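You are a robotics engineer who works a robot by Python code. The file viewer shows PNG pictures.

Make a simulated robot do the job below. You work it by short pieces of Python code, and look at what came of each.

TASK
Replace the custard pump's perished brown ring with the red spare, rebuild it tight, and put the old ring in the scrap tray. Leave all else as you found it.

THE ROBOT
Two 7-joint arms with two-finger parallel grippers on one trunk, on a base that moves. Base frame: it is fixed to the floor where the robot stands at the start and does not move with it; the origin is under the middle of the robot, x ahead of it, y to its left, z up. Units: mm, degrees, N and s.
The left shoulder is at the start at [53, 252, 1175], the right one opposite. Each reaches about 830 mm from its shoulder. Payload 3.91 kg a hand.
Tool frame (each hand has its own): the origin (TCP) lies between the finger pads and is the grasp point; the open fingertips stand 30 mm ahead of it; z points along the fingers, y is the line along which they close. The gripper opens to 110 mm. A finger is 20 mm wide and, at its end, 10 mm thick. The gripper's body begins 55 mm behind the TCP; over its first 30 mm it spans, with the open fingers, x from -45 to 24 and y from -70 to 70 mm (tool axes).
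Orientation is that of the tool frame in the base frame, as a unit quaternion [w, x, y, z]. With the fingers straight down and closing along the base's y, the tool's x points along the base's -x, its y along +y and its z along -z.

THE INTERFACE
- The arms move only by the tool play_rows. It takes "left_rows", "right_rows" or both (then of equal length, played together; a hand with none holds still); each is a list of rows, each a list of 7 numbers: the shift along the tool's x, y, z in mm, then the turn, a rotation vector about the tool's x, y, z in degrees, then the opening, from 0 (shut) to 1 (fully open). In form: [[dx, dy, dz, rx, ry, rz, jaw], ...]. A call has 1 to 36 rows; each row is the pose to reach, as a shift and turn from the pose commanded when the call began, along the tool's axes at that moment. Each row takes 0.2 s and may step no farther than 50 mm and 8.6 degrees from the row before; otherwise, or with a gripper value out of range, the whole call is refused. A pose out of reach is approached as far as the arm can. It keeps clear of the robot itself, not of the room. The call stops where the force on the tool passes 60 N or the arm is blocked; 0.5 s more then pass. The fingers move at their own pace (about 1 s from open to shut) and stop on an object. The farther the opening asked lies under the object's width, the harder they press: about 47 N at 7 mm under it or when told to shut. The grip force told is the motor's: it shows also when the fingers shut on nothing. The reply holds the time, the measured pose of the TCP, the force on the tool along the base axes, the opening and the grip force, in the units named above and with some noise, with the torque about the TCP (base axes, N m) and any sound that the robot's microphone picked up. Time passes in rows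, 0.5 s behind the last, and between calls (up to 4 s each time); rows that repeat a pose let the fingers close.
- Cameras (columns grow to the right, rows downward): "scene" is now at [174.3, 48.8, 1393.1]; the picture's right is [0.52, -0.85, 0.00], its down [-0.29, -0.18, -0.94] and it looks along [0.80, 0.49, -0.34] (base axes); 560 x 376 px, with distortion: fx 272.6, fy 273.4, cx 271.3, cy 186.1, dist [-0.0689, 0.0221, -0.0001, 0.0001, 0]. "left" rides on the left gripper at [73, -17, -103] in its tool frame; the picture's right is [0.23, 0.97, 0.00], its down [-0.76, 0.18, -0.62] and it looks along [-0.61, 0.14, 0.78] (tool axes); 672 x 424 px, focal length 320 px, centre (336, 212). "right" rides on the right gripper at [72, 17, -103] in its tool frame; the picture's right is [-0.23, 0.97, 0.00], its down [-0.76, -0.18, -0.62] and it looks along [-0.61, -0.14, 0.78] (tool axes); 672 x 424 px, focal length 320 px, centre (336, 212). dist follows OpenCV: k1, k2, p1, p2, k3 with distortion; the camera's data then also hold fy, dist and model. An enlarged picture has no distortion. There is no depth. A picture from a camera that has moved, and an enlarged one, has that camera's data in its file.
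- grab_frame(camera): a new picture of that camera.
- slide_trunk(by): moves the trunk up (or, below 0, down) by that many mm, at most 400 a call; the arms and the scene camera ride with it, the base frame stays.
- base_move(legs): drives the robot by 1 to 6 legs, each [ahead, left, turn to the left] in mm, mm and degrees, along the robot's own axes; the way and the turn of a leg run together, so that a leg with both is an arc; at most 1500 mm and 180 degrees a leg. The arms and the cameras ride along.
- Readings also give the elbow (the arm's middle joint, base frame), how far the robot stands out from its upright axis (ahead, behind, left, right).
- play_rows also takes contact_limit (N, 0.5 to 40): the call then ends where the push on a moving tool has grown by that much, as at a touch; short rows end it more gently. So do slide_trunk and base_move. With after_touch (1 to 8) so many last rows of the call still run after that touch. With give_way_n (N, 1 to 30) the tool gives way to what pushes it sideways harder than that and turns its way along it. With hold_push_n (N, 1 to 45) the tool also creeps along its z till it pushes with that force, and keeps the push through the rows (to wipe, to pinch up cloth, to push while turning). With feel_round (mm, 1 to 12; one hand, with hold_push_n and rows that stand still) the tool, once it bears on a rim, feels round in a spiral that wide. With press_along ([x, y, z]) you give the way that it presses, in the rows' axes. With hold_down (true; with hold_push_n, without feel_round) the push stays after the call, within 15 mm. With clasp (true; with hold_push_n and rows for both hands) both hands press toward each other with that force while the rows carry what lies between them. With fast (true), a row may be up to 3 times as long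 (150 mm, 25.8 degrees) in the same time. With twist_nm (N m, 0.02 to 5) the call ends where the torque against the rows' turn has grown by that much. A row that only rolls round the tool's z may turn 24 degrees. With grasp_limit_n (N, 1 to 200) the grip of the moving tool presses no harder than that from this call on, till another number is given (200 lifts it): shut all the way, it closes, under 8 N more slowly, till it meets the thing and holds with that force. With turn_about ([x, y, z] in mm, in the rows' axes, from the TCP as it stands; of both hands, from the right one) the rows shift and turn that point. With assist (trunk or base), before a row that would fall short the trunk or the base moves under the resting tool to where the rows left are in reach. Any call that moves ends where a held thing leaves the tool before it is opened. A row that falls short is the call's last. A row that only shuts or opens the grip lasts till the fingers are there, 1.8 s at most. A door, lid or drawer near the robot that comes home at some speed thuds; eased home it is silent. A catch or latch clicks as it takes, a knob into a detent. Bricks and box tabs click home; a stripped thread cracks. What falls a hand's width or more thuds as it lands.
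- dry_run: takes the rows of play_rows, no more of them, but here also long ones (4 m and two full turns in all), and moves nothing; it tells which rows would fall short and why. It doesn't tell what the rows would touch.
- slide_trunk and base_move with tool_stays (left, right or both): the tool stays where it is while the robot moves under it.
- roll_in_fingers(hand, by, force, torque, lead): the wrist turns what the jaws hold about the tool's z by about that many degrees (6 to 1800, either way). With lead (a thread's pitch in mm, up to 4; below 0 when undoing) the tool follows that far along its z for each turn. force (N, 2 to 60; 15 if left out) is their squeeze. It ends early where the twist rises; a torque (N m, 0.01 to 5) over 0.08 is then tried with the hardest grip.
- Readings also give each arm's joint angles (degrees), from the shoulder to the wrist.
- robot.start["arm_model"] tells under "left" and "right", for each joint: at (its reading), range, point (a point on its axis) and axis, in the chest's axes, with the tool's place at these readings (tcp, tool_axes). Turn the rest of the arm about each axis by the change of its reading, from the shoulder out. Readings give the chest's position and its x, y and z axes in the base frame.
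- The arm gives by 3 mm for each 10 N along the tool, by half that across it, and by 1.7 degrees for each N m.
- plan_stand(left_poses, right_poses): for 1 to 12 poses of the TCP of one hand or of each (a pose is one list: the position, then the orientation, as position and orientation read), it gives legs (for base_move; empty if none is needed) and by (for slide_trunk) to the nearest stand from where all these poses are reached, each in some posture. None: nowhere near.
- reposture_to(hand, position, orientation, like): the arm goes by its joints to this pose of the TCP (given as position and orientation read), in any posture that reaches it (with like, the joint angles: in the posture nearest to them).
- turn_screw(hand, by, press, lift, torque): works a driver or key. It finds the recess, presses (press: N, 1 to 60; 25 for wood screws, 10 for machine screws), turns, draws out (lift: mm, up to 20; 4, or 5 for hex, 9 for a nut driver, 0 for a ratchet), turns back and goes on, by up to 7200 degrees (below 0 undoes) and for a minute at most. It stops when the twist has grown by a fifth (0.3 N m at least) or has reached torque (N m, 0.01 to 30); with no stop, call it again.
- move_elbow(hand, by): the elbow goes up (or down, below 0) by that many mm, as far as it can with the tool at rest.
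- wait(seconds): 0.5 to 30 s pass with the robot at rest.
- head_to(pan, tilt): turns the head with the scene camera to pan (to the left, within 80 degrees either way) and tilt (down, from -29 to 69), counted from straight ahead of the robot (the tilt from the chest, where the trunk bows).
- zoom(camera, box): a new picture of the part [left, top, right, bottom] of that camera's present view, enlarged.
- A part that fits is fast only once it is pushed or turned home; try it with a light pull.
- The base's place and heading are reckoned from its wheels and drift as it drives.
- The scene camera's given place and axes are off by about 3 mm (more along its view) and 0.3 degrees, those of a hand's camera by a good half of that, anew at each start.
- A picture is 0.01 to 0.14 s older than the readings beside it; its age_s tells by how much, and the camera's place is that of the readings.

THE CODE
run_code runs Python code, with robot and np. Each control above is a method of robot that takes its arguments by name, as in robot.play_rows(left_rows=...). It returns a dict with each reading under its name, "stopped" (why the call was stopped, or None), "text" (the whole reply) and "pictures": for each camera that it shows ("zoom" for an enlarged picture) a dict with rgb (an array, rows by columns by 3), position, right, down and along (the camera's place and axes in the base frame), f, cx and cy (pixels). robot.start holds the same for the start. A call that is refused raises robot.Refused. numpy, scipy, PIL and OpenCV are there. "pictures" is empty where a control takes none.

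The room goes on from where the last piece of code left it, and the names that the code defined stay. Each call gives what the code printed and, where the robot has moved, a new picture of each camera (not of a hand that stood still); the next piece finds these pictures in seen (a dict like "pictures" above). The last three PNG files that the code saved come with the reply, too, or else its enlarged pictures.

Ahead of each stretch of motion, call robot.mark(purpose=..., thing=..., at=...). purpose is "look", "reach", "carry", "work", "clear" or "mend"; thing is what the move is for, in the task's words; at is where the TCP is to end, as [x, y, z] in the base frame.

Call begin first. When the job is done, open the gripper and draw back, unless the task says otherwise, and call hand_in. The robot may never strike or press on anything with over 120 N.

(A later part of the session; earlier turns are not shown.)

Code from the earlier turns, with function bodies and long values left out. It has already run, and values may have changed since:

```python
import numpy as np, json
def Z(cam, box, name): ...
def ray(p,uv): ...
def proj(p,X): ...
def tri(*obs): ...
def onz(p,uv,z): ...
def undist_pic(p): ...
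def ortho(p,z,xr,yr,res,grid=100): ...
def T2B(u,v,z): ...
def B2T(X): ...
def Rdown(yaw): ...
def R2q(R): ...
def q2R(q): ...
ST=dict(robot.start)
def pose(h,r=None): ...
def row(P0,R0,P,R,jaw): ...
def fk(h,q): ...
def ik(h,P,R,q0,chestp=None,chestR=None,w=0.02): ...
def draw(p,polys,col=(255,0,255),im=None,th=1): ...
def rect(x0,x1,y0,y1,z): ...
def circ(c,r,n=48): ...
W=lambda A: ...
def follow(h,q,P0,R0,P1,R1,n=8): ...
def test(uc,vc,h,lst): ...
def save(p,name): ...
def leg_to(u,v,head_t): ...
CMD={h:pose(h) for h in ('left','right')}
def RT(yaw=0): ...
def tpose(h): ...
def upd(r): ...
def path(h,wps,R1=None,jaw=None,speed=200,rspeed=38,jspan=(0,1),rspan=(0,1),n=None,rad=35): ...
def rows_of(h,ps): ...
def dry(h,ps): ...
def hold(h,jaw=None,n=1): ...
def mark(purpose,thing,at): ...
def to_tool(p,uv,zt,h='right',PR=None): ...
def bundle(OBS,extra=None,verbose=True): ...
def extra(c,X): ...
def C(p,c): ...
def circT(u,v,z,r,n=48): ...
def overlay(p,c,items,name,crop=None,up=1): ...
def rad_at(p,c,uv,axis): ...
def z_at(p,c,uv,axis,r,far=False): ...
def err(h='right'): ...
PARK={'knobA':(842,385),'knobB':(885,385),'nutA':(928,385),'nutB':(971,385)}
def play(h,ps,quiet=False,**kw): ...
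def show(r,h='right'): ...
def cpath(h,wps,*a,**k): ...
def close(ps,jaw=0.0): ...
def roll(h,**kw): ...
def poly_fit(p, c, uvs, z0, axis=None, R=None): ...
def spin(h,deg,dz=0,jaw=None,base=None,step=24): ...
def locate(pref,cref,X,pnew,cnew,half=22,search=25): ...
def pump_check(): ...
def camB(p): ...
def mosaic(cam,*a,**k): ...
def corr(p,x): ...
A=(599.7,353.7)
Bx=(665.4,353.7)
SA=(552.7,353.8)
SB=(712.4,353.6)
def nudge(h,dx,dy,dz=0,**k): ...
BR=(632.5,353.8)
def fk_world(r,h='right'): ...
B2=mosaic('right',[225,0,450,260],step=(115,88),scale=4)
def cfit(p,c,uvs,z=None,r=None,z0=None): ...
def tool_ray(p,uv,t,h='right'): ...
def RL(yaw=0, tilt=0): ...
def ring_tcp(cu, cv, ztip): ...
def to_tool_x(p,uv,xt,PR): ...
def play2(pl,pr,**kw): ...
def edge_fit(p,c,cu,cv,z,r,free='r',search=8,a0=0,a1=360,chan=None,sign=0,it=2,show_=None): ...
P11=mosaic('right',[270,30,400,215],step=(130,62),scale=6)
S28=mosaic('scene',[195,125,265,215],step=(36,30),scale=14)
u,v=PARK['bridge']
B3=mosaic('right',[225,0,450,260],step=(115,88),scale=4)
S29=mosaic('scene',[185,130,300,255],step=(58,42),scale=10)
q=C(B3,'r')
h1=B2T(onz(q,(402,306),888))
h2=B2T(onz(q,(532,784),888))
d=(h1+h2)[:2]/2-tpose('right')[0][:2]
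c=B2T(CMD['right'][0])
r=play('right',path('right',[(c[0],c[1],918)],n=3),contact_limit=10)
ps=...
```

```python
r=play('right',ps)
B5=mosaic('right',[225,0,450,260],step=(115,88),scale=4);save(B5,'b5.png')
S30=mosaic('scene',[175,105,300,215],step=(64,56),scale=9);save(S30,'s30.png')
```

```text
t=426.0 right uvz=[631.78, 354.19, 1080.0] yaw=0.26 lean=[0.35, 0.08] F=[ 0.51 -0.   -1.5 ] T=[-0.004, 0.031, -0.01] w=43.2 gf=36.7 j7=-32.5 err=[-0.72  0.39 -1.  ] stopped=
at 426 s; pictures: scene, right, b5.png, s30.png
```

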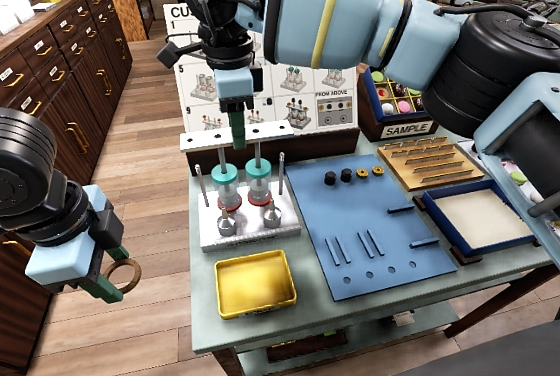

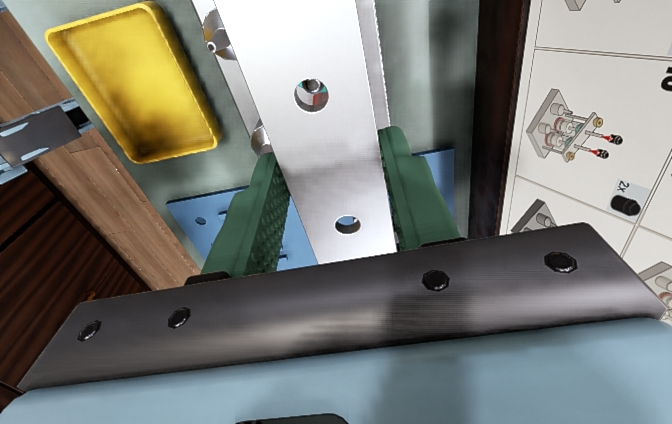

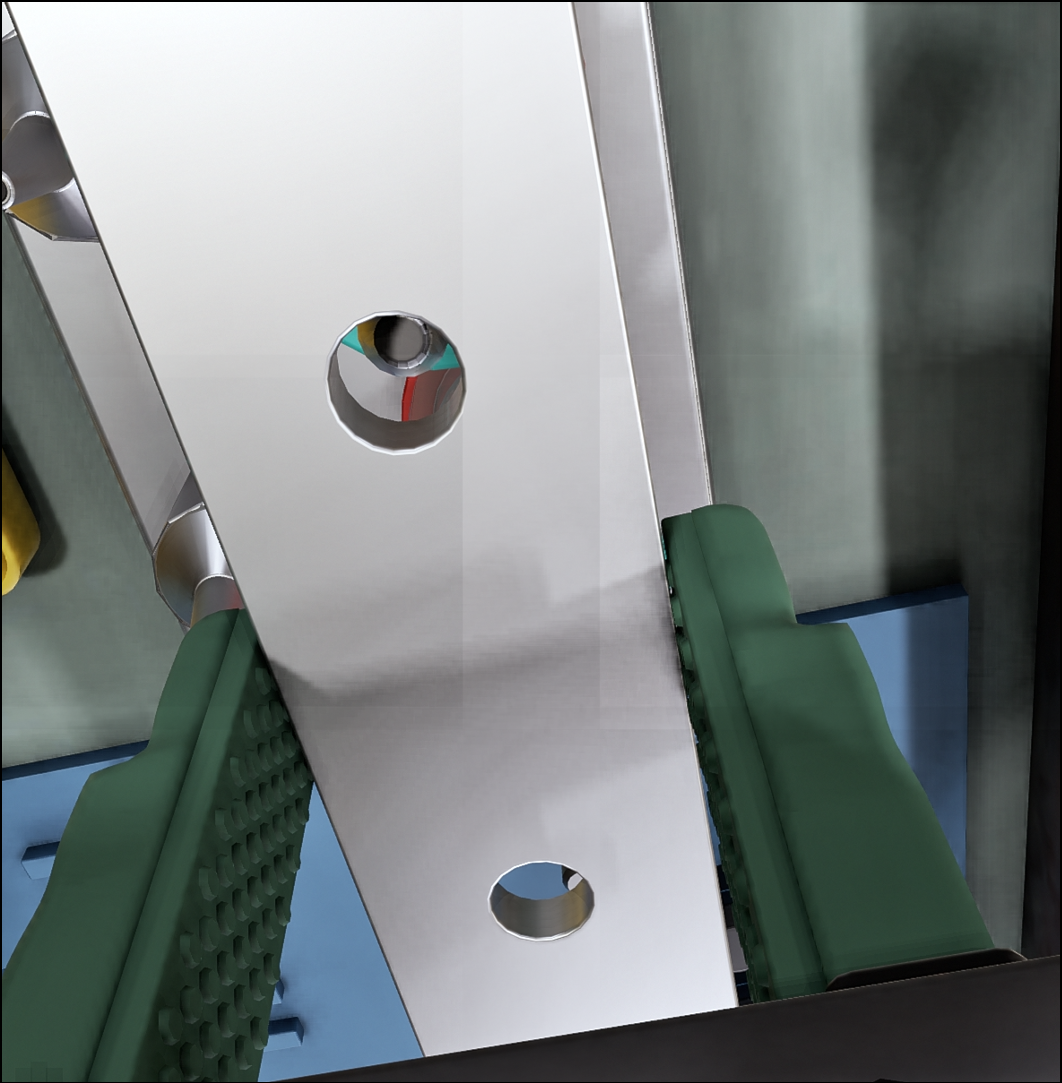

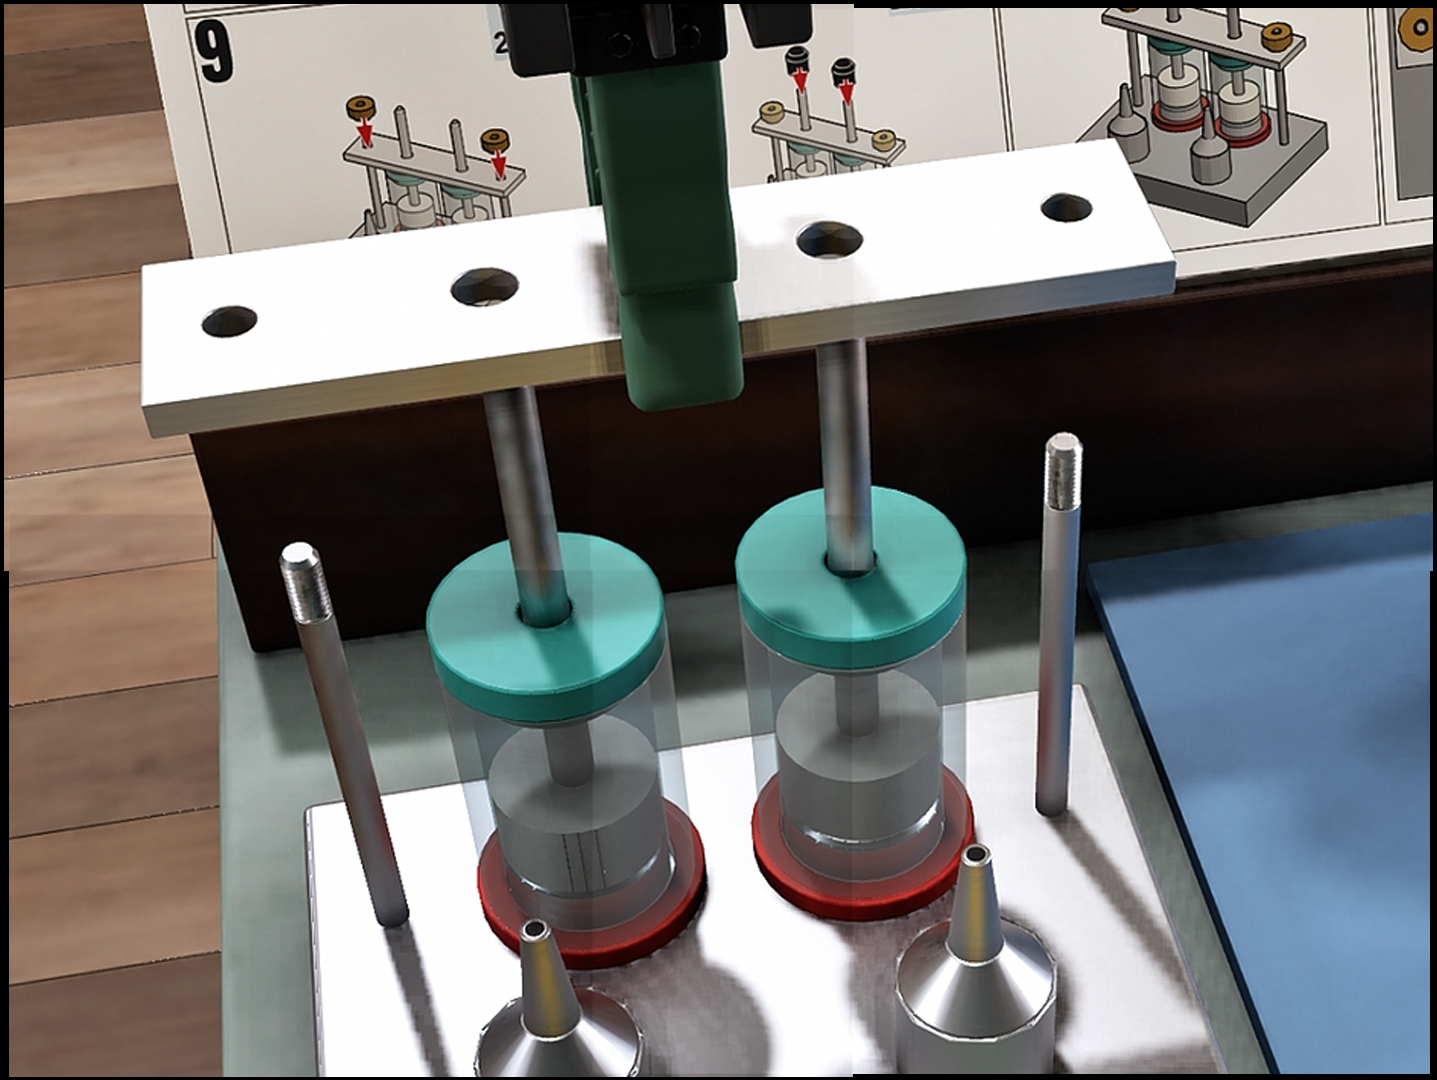

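```python
q=C(B5,'r')
def holes(q,ua,ub):
    zs=np.arange(1050,1070,0.1) if q['position'][2]>1150 else np.arange(975,1030,0.1)
    z=min(zs,key=lambda z:abs(np.linalg.norm(onz(q,ua,z)-onz(q,ub,z))-66))
    return B2T(onz(q,ua,z)),B2T(onz(q,ub,z))
h1,h2=holes(q,(397,384),(541,902));print('hand: holes',h1,h2,'rodA',B2T(onz(q,(402,339),1045.5)),'studB',B2T(onz(q,(578,882),1005.6)),'mat corner',B2T(onz(q,(968,596),871)),B2T(onz(C(B2,'r'),(962,583),871)))
print('edges',[B2T(onz(q,uv,h1[2])) for uv in[(7,3),(425,1056),(573,3),(737,1005)]])
q=C(S30,'s')
for z in (1060,1061,1062): print('scene holes',z,[B2T(onz(q,uv,z))[:2] for uv in[(229,321),(484,287),(829,240),(1066,207)]])
print('scene studs',B2T(onz(q,(298,552),1005.6)),B2T(onz(q,(1064,442),1005.6)))
```

```text
hand: holes [ 598.07  354.28 1062.4 ] [ 664.09  354.33 1062.4 ] rodA [ 599.12  353.56 1045.5 ] studB [ 710.38  353.52 1005.6 ] mat corner [749.27 461.06 871.  ] [748.92 461.54 871.  ]
edges [array([ 562.53,  332.57, 1062.4 ]), array([ 688.29,  332.89, 1062.4 ]), array([ 572.51,  375.82, 1062.4 ]), array([ 688.11,  376.18, 1062.4 ])]
scene holes 1060 [array([549.8 , 357.26]), array([597.19, 357.97]), array([664.14, 359.31]), array([712.22, 360.51])]
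scene holes 1061 [array([549.97, 355.81]), array([597.19, 356.52]), array([663.9 , 357.85]), array([711.8 , 359.05])]
scene holes 1062 [array([550.14, 354.36]), array([597.19, 355.07]), array([663.66, 356.4 ]), array([711.38, 357.59])]
scene studs [ 552.32  353.37 1005.6 ] [ 712.18  354.16 1005.6 ]
at 426 s; pictures: none, as the robot has not moved
```

```python
c=B2T(CMD['right'][0])
r=play('right',path('right',[(c[0]+1.2,c[1]-0.5,c[2]-4),(c[0]+1.2,c[1]-0.5,1002)],RL(-0.1,-0.2),n=22,rad=2),contact_limit=6)
B6=mosaic('right',[225,0,450,260],step=(115,88),scale=4);save(B6,'b6.png')
S31=mosaic('scene',[185,130,300,255],step=(58,42),scale=10);save(S31,'s31.png')
```

```text
t=430.8 right uvz=[632.09, 353.2, 1007.4] yaw=-0.21 lean=[-0.13, -0.1] F=[ 0.25 -0.26  0.2 ] T=[-0.006, 0.022, 0.02] w=43.2 gf=37.0 j7=-31.1 err=[-1.61 -0.1   0.  ] stopped=stopped in row 21 (right hand): the force on the tool changed by as much as was asked; the
at 431 s; pictures: scene, right, b6.png, s31.png
```

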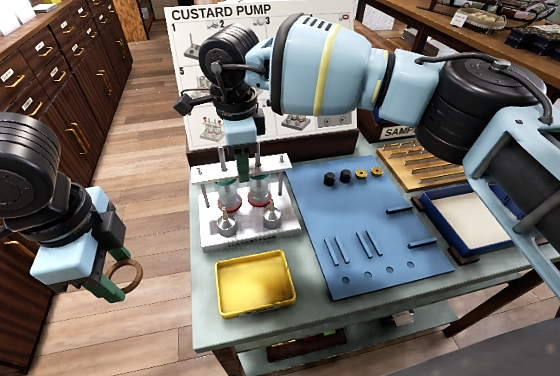

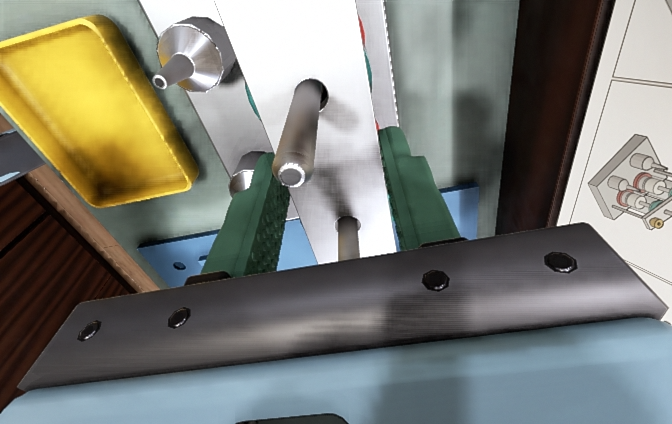

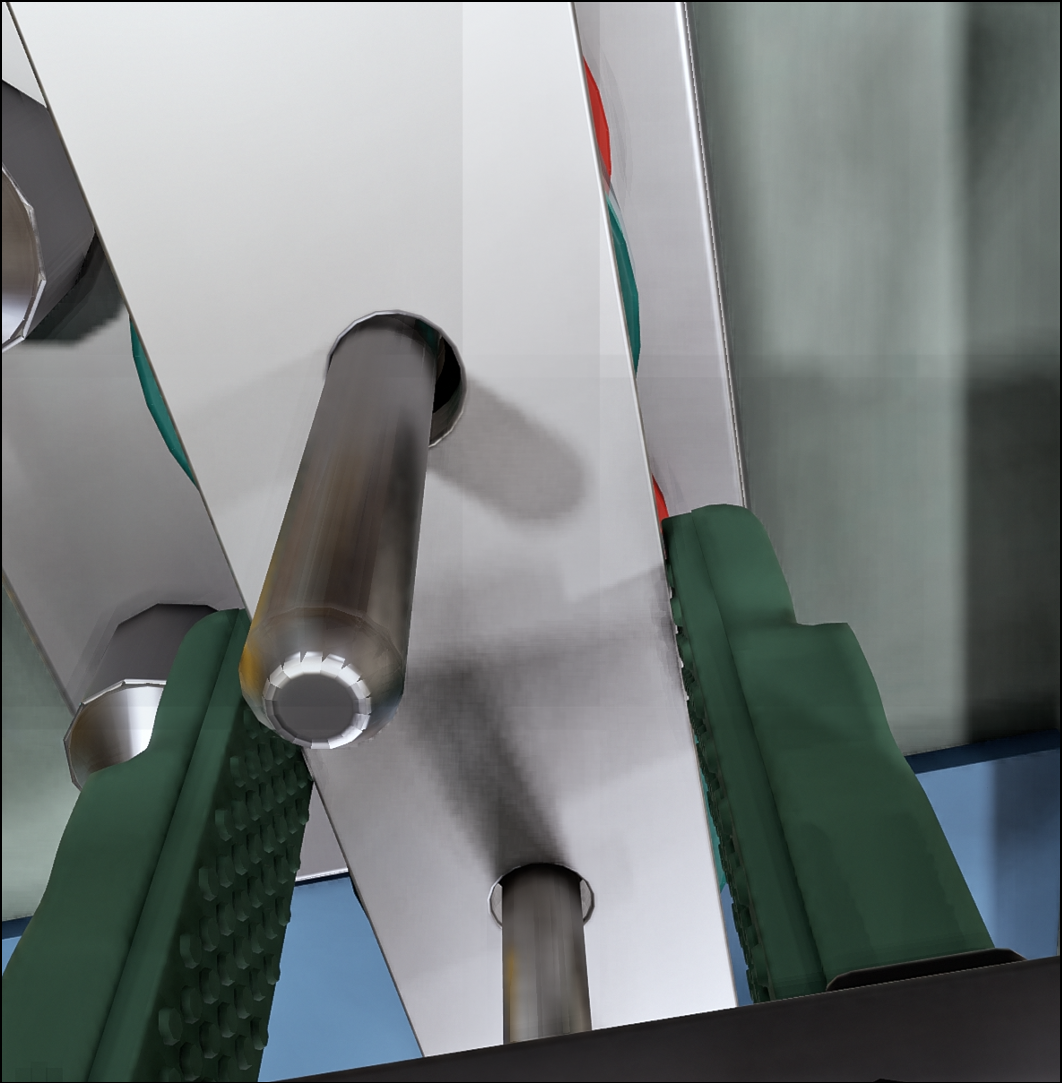

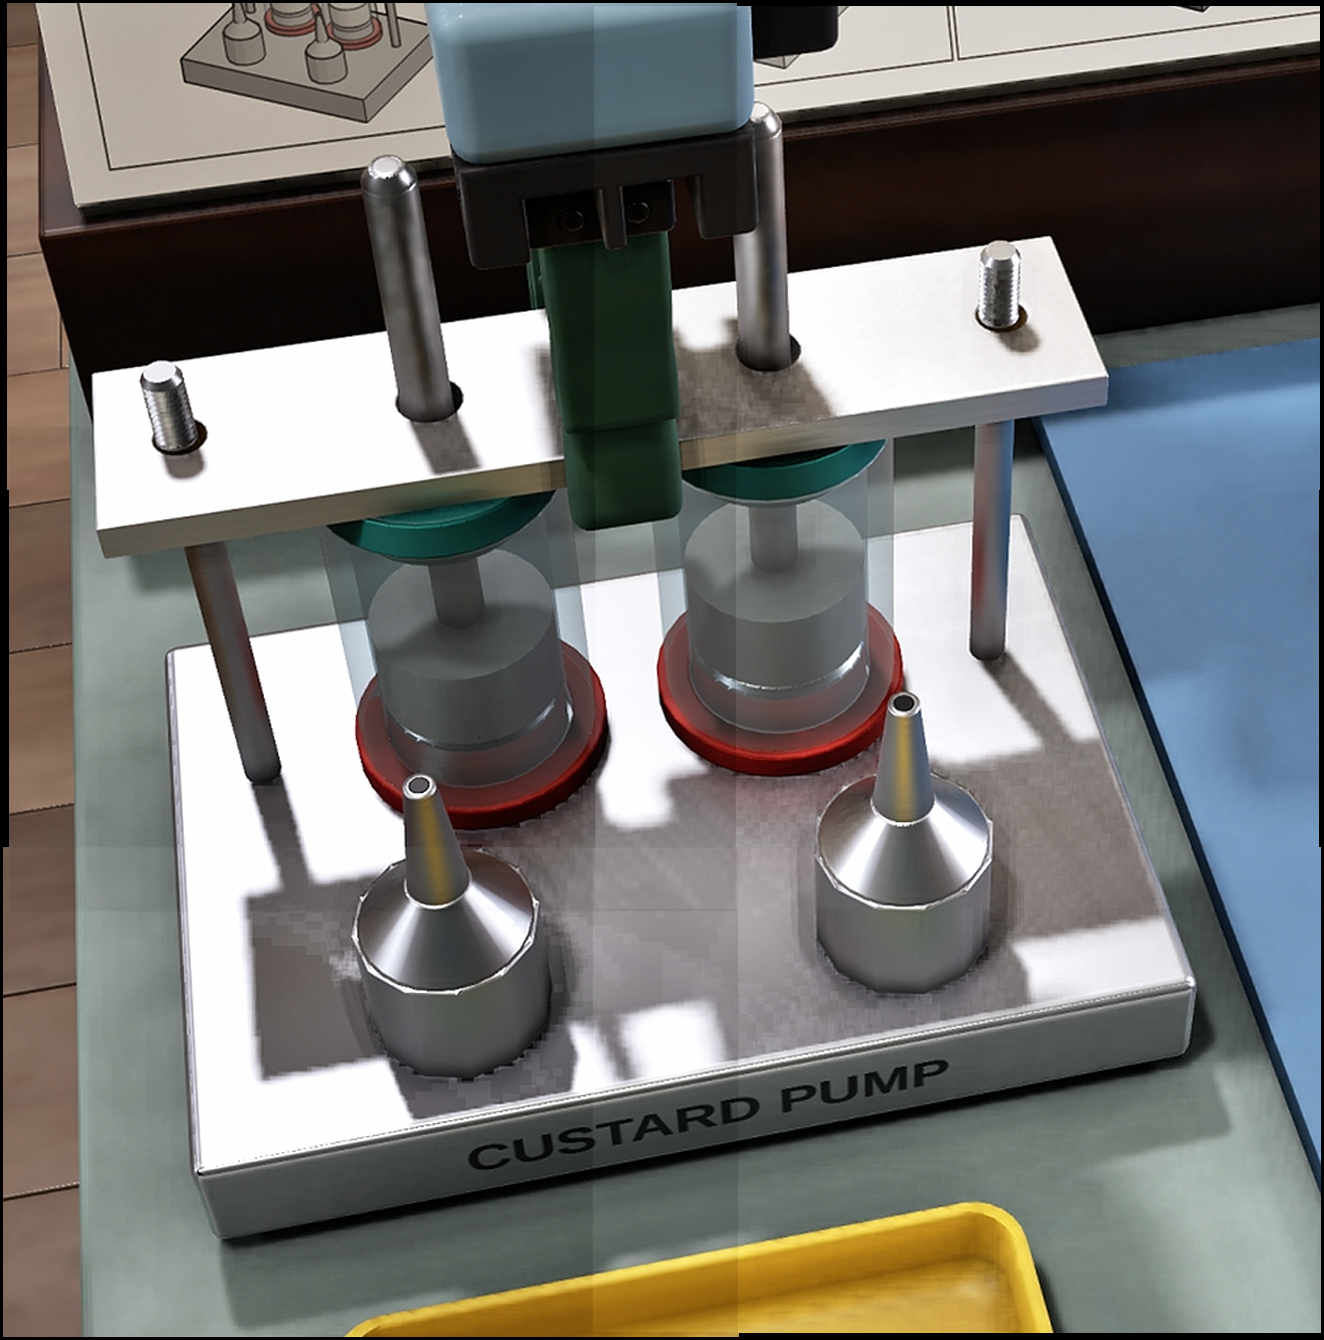

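```python
mark('clear','bridge plate',(*BR,1095))
r=play('right',hold('right',56/110))
u,v=927.7,385.3
mark('reach','right brass nut',(u,v,905))
c=B2T(CMD['right'][0])
ps=path('right',[(c[0],c[1],1098),(760,365,1098),(u,v,1010),(u,v,932)],RT(0),jaw=38/110,jspan=(0.35,0.7),rad=45,speed=220)
r=play('right',ps)
N5=mosaic('right',[280,80,390,195],step=(110,58),scale=6);save(N5,'n5.png')
S32=mosaic('scene',[185,130,300,255],step=(58,42),scale=10);save(S32,'s32.png')
```

```text
t=431.3 right uvz=[632.09, 353.2, 1007.3] yaw=-0.21 lean=[-0.13, -0.1] F=[-0.31 -0.04  0.  ] T=[0.022, 0.006, -0.01] w=56.4 gf=0.0 j7=-31.1 err=[-1.61 -0.1  -0.1 ] stopped=
    left_mean force : [0.01, -0.08, 0.2]
    right_mean force : [0.25, -0.64, 0.41]
t=434.8 right uvz=[927.81, 386.84, 930.0] yaw=0.02 lean=[0.02, 0.23] F=[-0.08  0.12  0.5 ] T=[0.025, -0.026, 0.02] w=37.8 gf=0.0 j7=-62.4 err=[ 0.11  1.54 -2.  ] stopped=
at 435 s; pictures: scene, right, n5.png, s32.png
```

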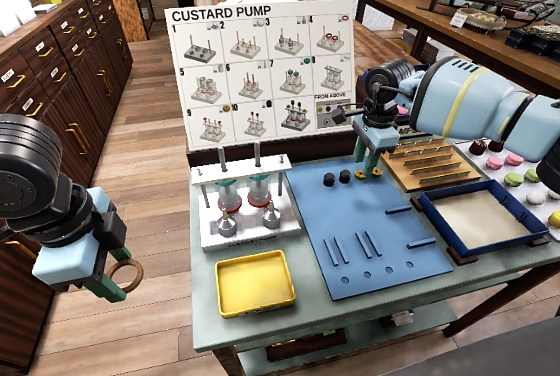

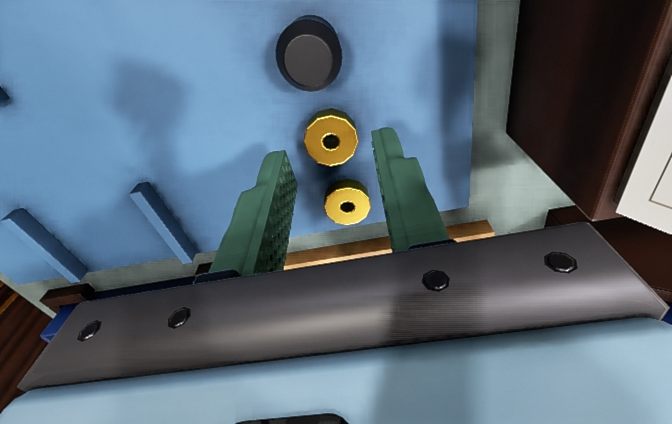

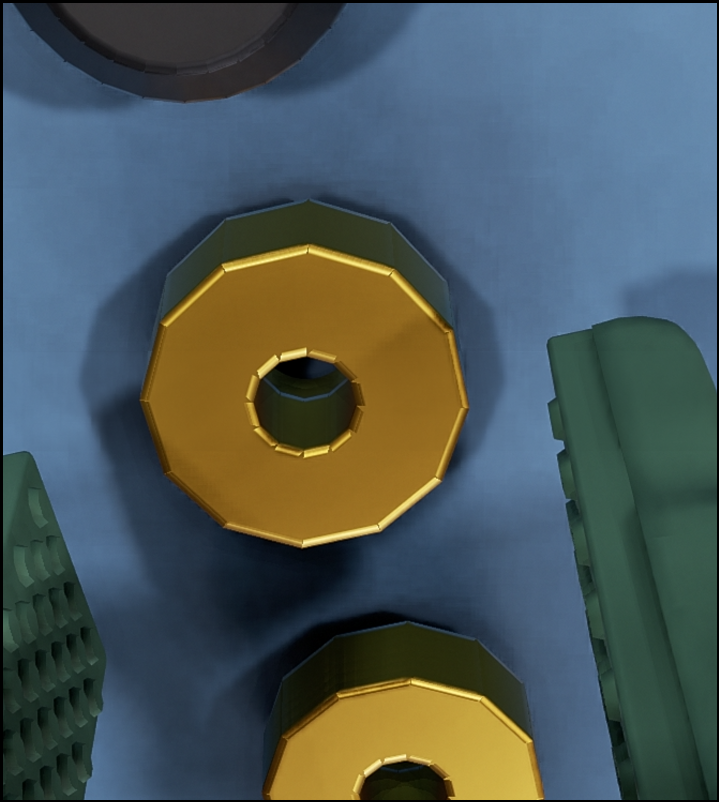

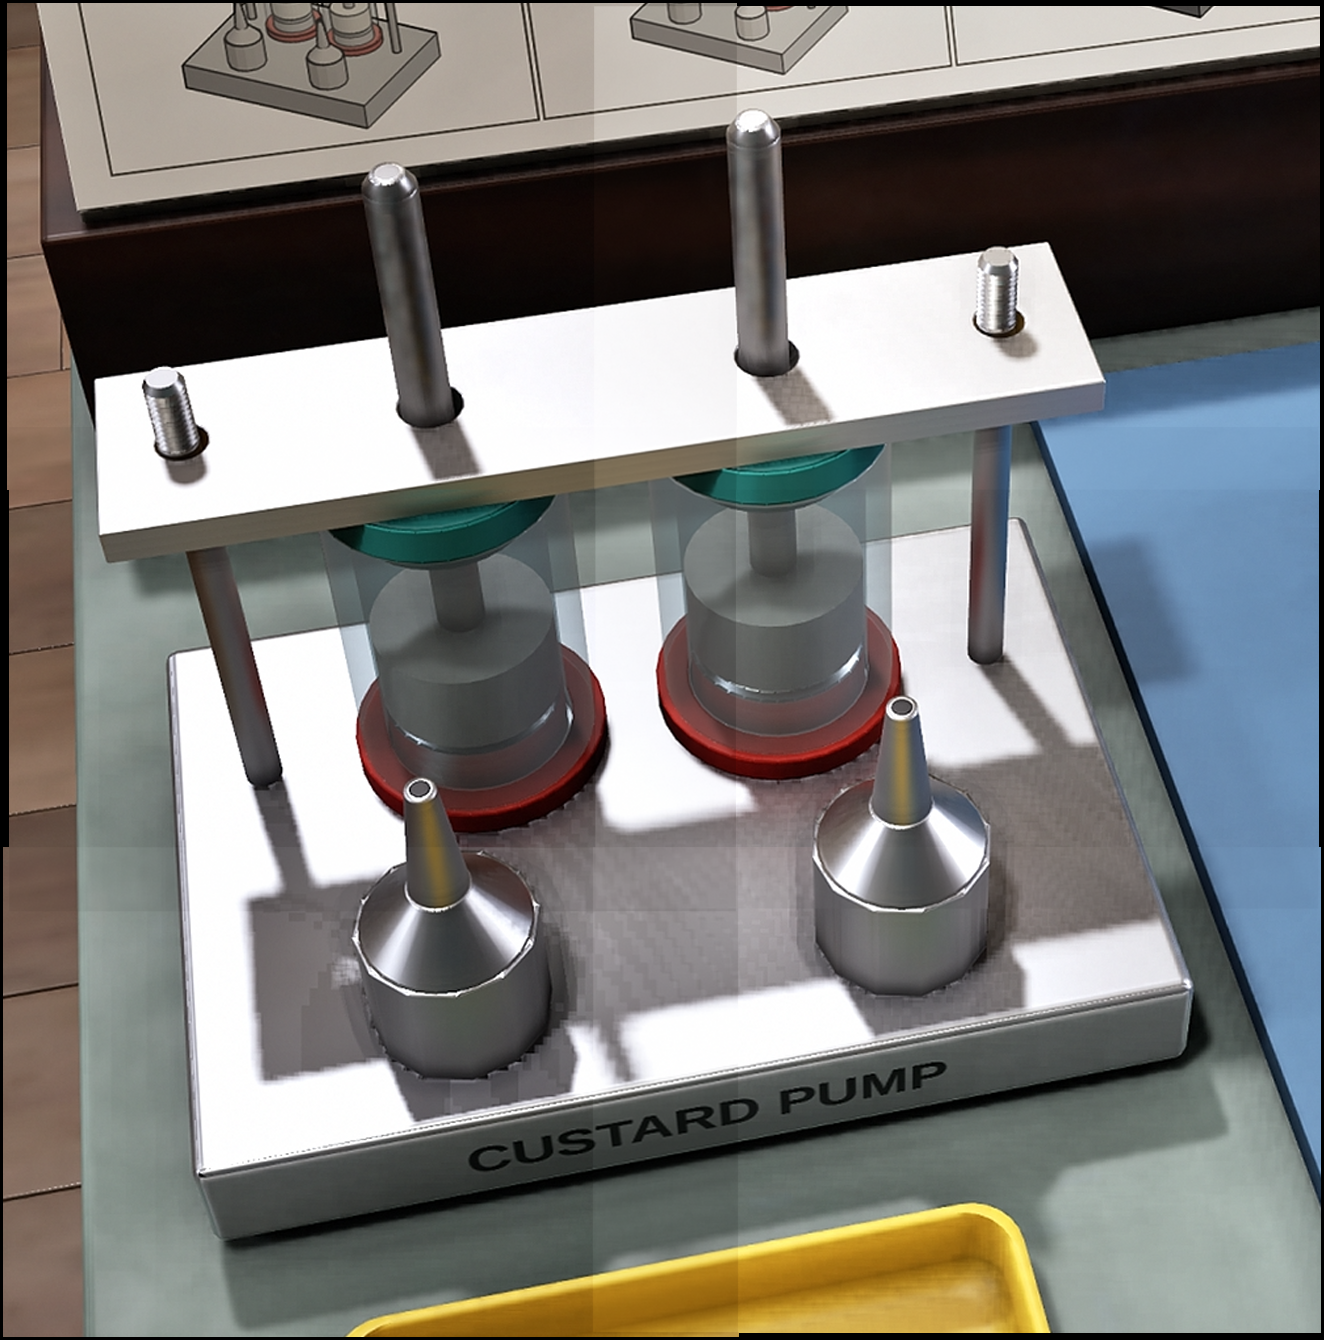

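```python
N6=mosaic('right',[280,80,390,195],step=(110,58),scale=6)
save(N6,'N6.png')
vs=[(308,247),(394,270),(452,331),(468,407),(440,480),(381,527),(302,547),(222,526),(166,475),(141,400),(162,322),(222,267)]
print(poly_fit(N5,'r',vs,886))
print(poly_fit(N5,'r',vs,886,R=13.6))
print(tpose('right'),B2T(CMD['right'][0]))
r=robot.grab_frame(camera='scene');save(r['pictures']['scene'],'sc.png')
```

```text
[ 856.27  404.23 1032.59   -3.7     0.18]
[926.65 386.44 885.84  15.1   13.6 ]
(array([927.81, 386.84, 930.  ]), np.float64(0.020093736946342255), array([0.02, 0.23])) [927.7 385.3 932. ]
at 435 s; pictures: N6.png, sc.png
```

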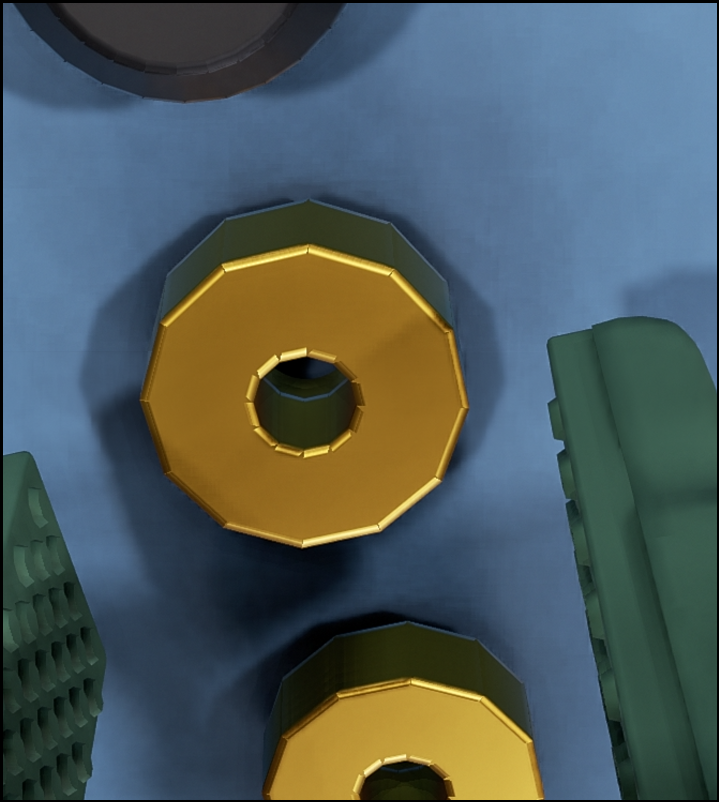

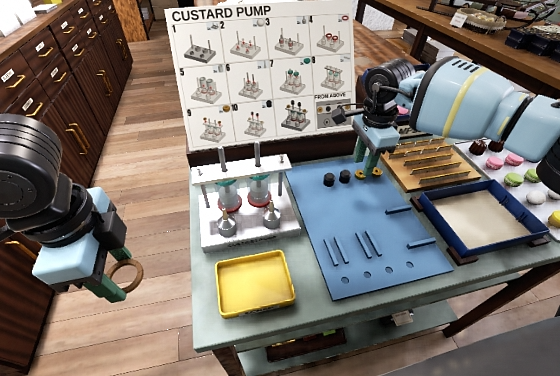

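```python
x=poly_fit(N5,'r',vs,886,R=13.6)
P,R=N5['PR'];print(B2T(P))
print('nut in tool',R.T@(T2B(*x[:3])-P))
x6=poly_fit(N6,'r',vs,886,R=13.6);P,R=N6['PR'];print(x6,B2T(P),R.T@(T2B(*x6[:3])-P))
```

```text
[927.81 386.84 930.  ]
nut in tool [ 1.19 -0.57 44.16]
[926.65 386.44 885.84  15.1   13.6 ] [927.81 386.84 930.  ] [ 1.19 -0.57 44.16]
at 435 s; pictures: none, as the robot has not moved
```

```python
mark('reach','right brass nut',(926.6,386,905))
r=play('right',close(nudge('right',1.2,-0.6,25,speed=70)),grasp_limit_n=25)
N7=mosaic('right',[280,100,390,215],step=(110,58),scale=6);save(N7,'N7.png')
```

```text
t=436.8 right uvz=[925.49, 385.49, 906.3] yaw=0.02 lean=[0.14, 0.22] F=[-0.29  0.57  0.9 ] T=[0.018, -0.014, -0.01] w=26.4 gf=22.2 j7=-62.4 err=[-1.01  0.79 -0.7 ] stopped=
at 437 s; pictures: scene, right, N7.png
```

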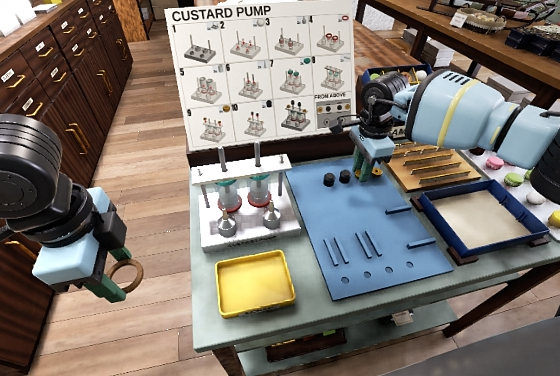

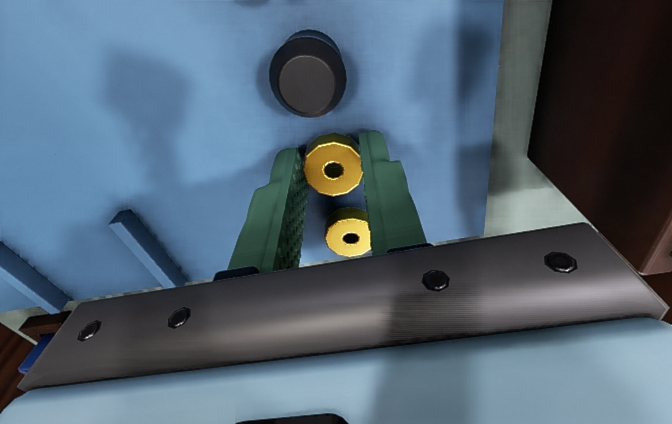

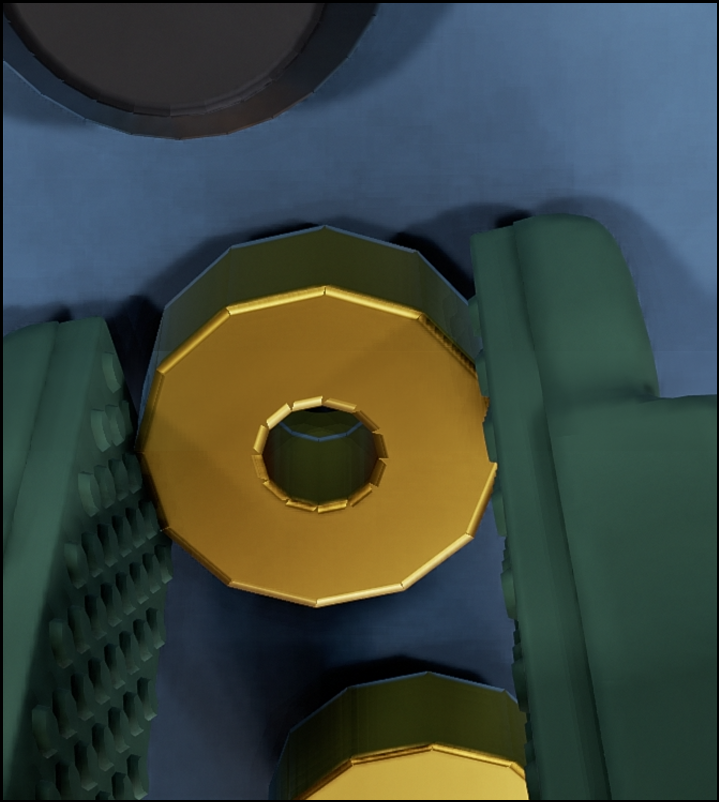

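```python
vs7=[(325,287),(420,314),(497,464),(472,537),(404,588),(317,605),(230,587),(165,531),(139,453),(160,372),(230,310)]
x=poly_fit(N7,'r',vs7,886,R=13.6);P,R=N7['PR'];NT=R.T@(T2B(*x[:3])-P);print(x,NT)
print(A,Bx,SA,SB)
wps=[(926,385,916),(926,385,960),(850,370,1100),(740,356,1100),(SB[0],SB[1],1070)]
print(dry('right',path('right',[(926,385,1000),(780,362,1105),(SB[0]+NT[0],SB[1]-NT[1],1105),(SB[0]+NT[0],SB[1]-NT[1],1070)])))
```

```text
[926.83 385.76 885.92  15.05  13.6 ] [-1.29  0.19 20.38]
(599.7, 353.7) (665.4, 353.7) (552.7, 353.8) (712.4, 353.6)
every row is in reach
at 437 s; pictures: scene
```

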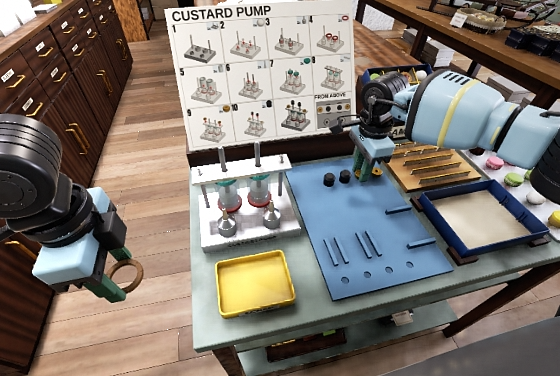

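```python
tg=(SB[0]+NT[0],SB[1]-NT[1])
mark('carry','right brass nut',(tg[0],tg[1],1030))
c=B2T(CMD['right'][0])
r=play('right',path('right',[(c[0],c[1],c[2]+8)],speed=25),contact_limit=8,quiet=True)
if not r['stopped']:
    r=play('right',path('right',[(c[0],c[1],965),(790,364,1090),(tg[0],tg[1],1082)],speed=200,rad=60))
else: show(r,'right')
N8=mosaic('right',[280,70,390,185],step=(110,58),scale=6);save(N8,'N8.png')
```

```text
t=440.4 right uvz=[709.98, 354.4, 1082.8] yaw=-0.09 lean=[0.15, 0.33] F=[-0.33 -0.13 -0.8 ] T=[0.025, -0.026, -0.01] w=26.3 gf=22.6 j7=-35.9 err=[-1.13  1.    0.8 ] stopped=
at 440 s; pictures: scene, right, N8.png
```

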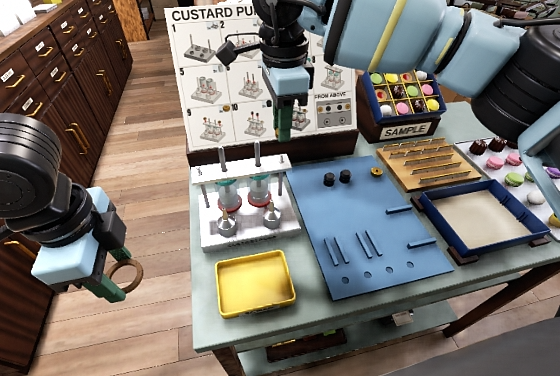

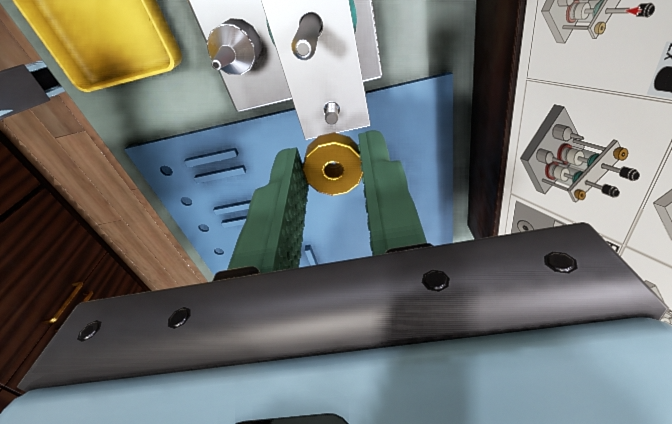

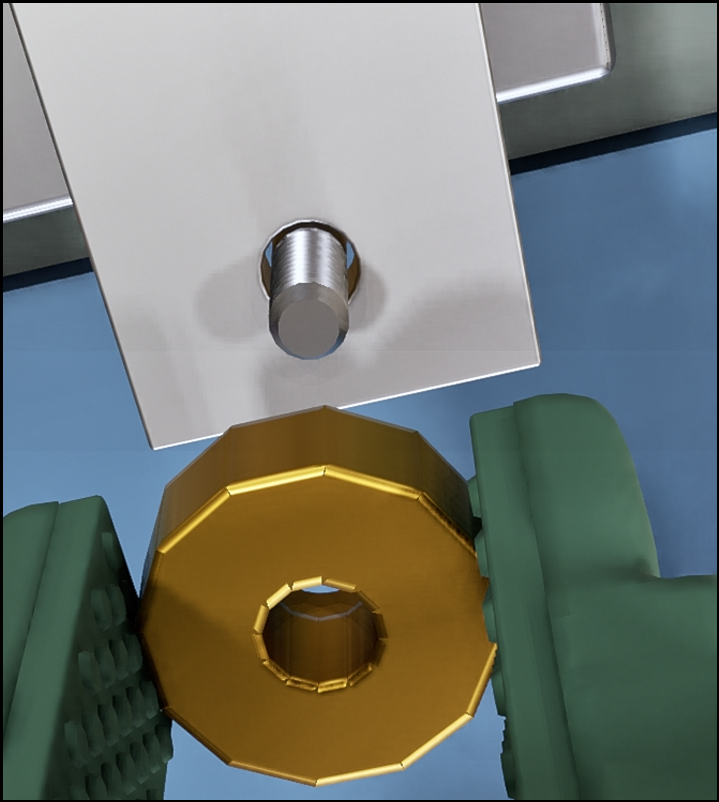

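```python
q=C(N8,'r');P,R=N8['PR']
st=onz(q,(309,329),1005.6);print('stud top',B2T(st),'tool',R.T@(st-P))
hb=onz(q,(310,267),989.5);print('hole',B2T(hb))
print(edge_fit(N8,'r',*B2T(st)[:2],1005.6,3.0,search=5))
vs8=[(325,466),(420,494),(497,644),(472,716),(404,767),(317,785),(230,766),(165,710),(139,632),(160,551),(230,489)]
x=poly_fit(N8,'r',vs8,1062,R=13.6);print(x,R.T@(T2B(*x[:3])-P))
```

```text
stud top [ 710.89  353.72 1005.6 ] tool [-0.71 -1.12 77.2 ]
hole [710.9  353.77 989.5 ]
[ 710.94  353.64 1005.6     3.11    0.06   81.  ]
[ 711.29  354.69 1062.38   14.93   13.6 ] [-1.25  0.17 20.42]
at 440 s; pictures: none, as the robot has not moved
```

```python
c=B2T(CMD['right'][0]);print(c)
t=c[:2]+np.array([-0.3,-1.1])
r=play('right',path('right',[(t[0],t[1],1062),(t[0],t[1],1026)],speed=25,rad=8),contact_limit=4)
N9=mosaic('right',[280,90,390,205],step=(110,58),scale=6);save(N9,'N9.png')
```

```text
[ 711.11  353.41 1082.  ]
t=444.0 right uvz=[710.93, 353.59, 1031.8] yaw=-0.09 lean=[0.28, 0.43] F=[0.57 2.74 1.3 ] T=[0.053, -0.042, 0.0] w=26.3 gf=22.8 j7=-34.7 err=[0.12 1.28 0.  ] stopped=stopped in row 15 (right hand): the force on the tool changed by as much as was asked; the
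at 444 s; pictures: scene, right, N9.png
```

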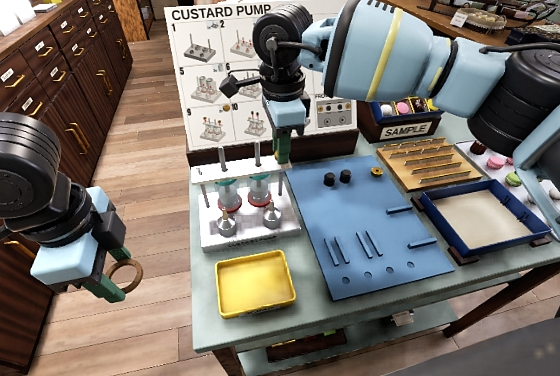

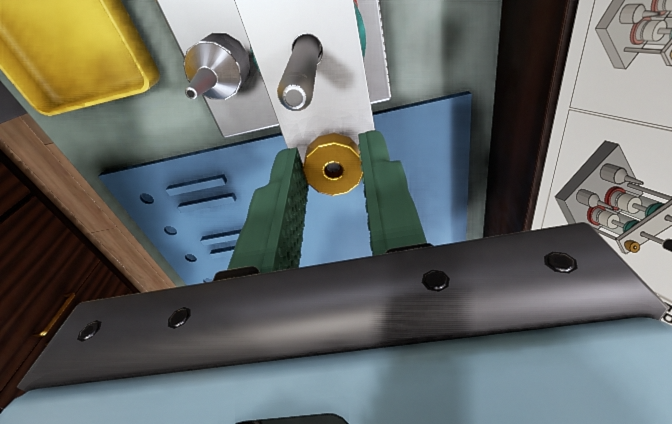

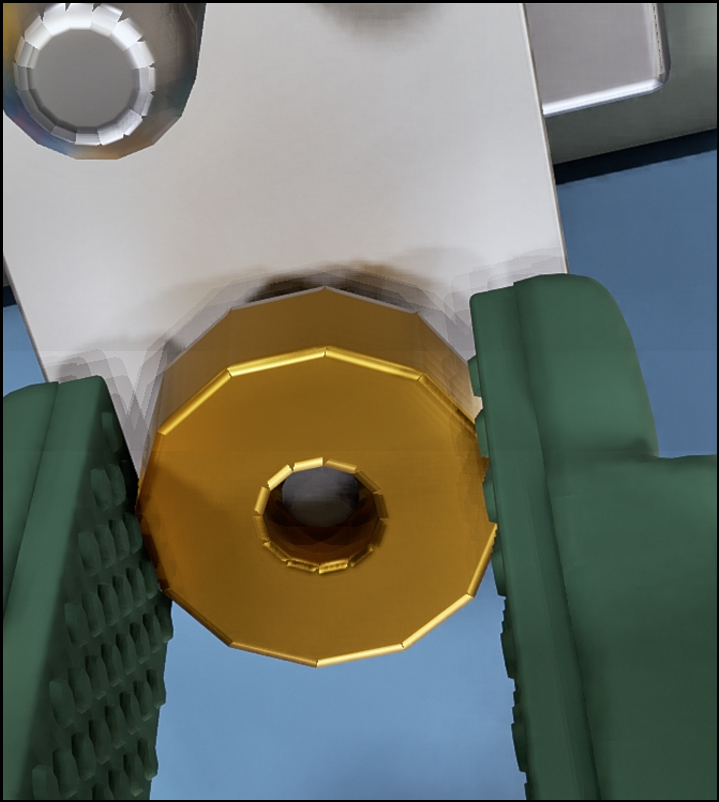

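```python
print(robot.start['arm_model']['right'][6] if isinstance(robot.start['arm_model']['right'],list) else robot.start['arm_model']['right'])
print(ST['right_joints'] if 'right_joints' in ST else [k for k in ST])
Z1=mosaic('scene',[170,60,300,180],step=(65,40),scale=6);save(Z1,'Z1.png')
Z2=mosaic('right',[450,0,672,230],step=(111,77),scale=3);save(Z2,'Z2.png')
```

```text
{'at': [136.93, 0.89, -60.36, 94.86, -60.61, 114.85, -72.96], 'range': [[-66.0, 170.0], [-23.0, 147.0], [-147.0, 147.0], [2.0, 144.0], [-164.0, 164.0], [-115.0, 115.0], [-172.0, 172.0]], 'point': [[20.0, -182.0, 0.0], [20.0, -252.0, 0.0], [88.2, -253.6, 72.9], [236.7, -231.1, 253.5], [216.0, -144.1, 304.2], [130.6, 37.0, 363.6], [152.0, 37.1, 312.9]], 'axis': [[0.0, -1.0, 0.0], [0.7305, 0.0, -0.6829], [0.6828, -0.0156, 0.7304], [-0.6402, -0.4946, 0.5879], [-0.4087, 0.8672, 0.2845], [-0.881, -0.2934, -0.3713], [0.3882, 0.0006, -0.9216]], 'slides': [False, False, False, False, False, False, False], 'tcp': [204.4, 37.1, 188.5], 'tool_axes': [[-0.9216, -0.0004, -0.3882], [-0.0006, 1.0, 0.0004], [0.3882, 0.0006, -0.9216]]}
['stopped', 'text', 'time_s', 'left_position', 'left_orientation', 'left_contact_force', 'left_torque', 'left_grip_width', 'left_grasp_force', 'left_joint angles', 'left_elbow', 'right_position', 'right_orientation', 'right_contact_force', 'right_torque', 'right_grip_width', 'right_grasp_force', 'right_joint angles', 'right_elbow', 'trunk travel left (down, up)', 'robot x, y, heading', 'stands out', 'chest position', 'chest axes', 'head pan, tilt', 'pictures', 'arm_model', 'cut short', "right joints allow a turn about the tool's z of", 'heard', 'stopped in row 5 (right hand)', 'left_mean force', 'right_mean force', 'stopped in row 4 (right hand)', 'fingers rolled', 'strokes', "left joints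 allow a turn about the tool's z of", 'stopped in row 6 (left hand)', 'stopped in row 9 (right hand)', 'stopped in row 7 (right hand)', 'stopped in row 10 (right hand)', 'stopped in row 20 (right hand)', 'stopped in row 21 (right hand)', 'stopped in row 15 (right hand)']
at 444 s; pictures: Z1.png, Z2.png
```

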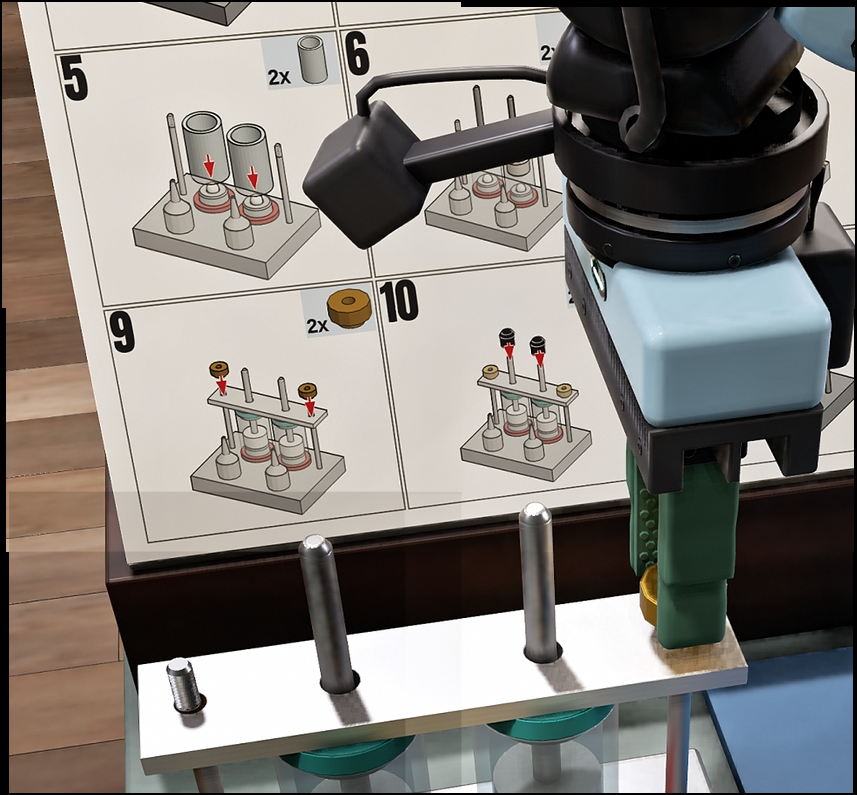

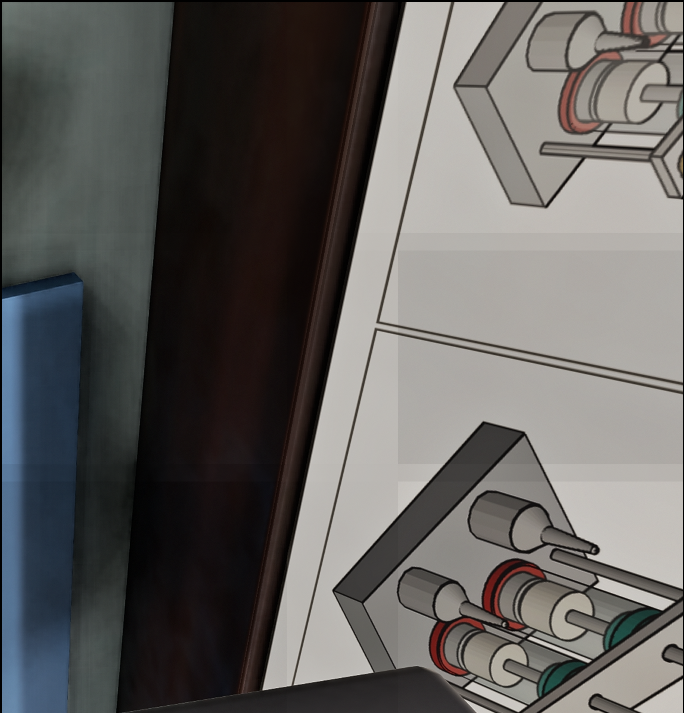

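```python
qs=C(Z1,'s');qr=C(Z2,'r')
print('foot',B2T(onz(qr,(160,180),865)),B2T(onz(qr,(122,640),865)))
def plane(q,a,b):
    o,d1=ray(q,a);_,d2=ray(q,b);return o,np.cross(d1,d2)
def hit(q,uv,pl):
    o,d=ray(q,uv);return B2T(o+d*((pl[0]-o)@pl[1])/(d@pl[1]))
pl=plane(qs,(130,565),(620,508))
print('poster bottom',hit(qr,(405,5),pl),hit(qr,(263,685),pl))
pl=plane(qs,(104,308),(570,260))
p=seen['right'];pp=C(p,'r')
print(ST['right_joint angles'],ST["right joints allow a turn about the tool's z of"])
print('poster line',hit(pp,(671,135),plane(qs,(104,308),(570,260))))
```

```text
foot [731.5  482.37 865.  ] [890.87 481.17 865.  ]
poster bottom [686.39 490.03 940.18] [850.59 491.37 936.17]
[118.4, 25.0, -88.8, 79.0, -86.7, 94.0, -34.7] [210.0, -130.0]
poster line [ 664.09  408.36 1095.64]
at 444 s; pictures: none, as the robot has not moved
```

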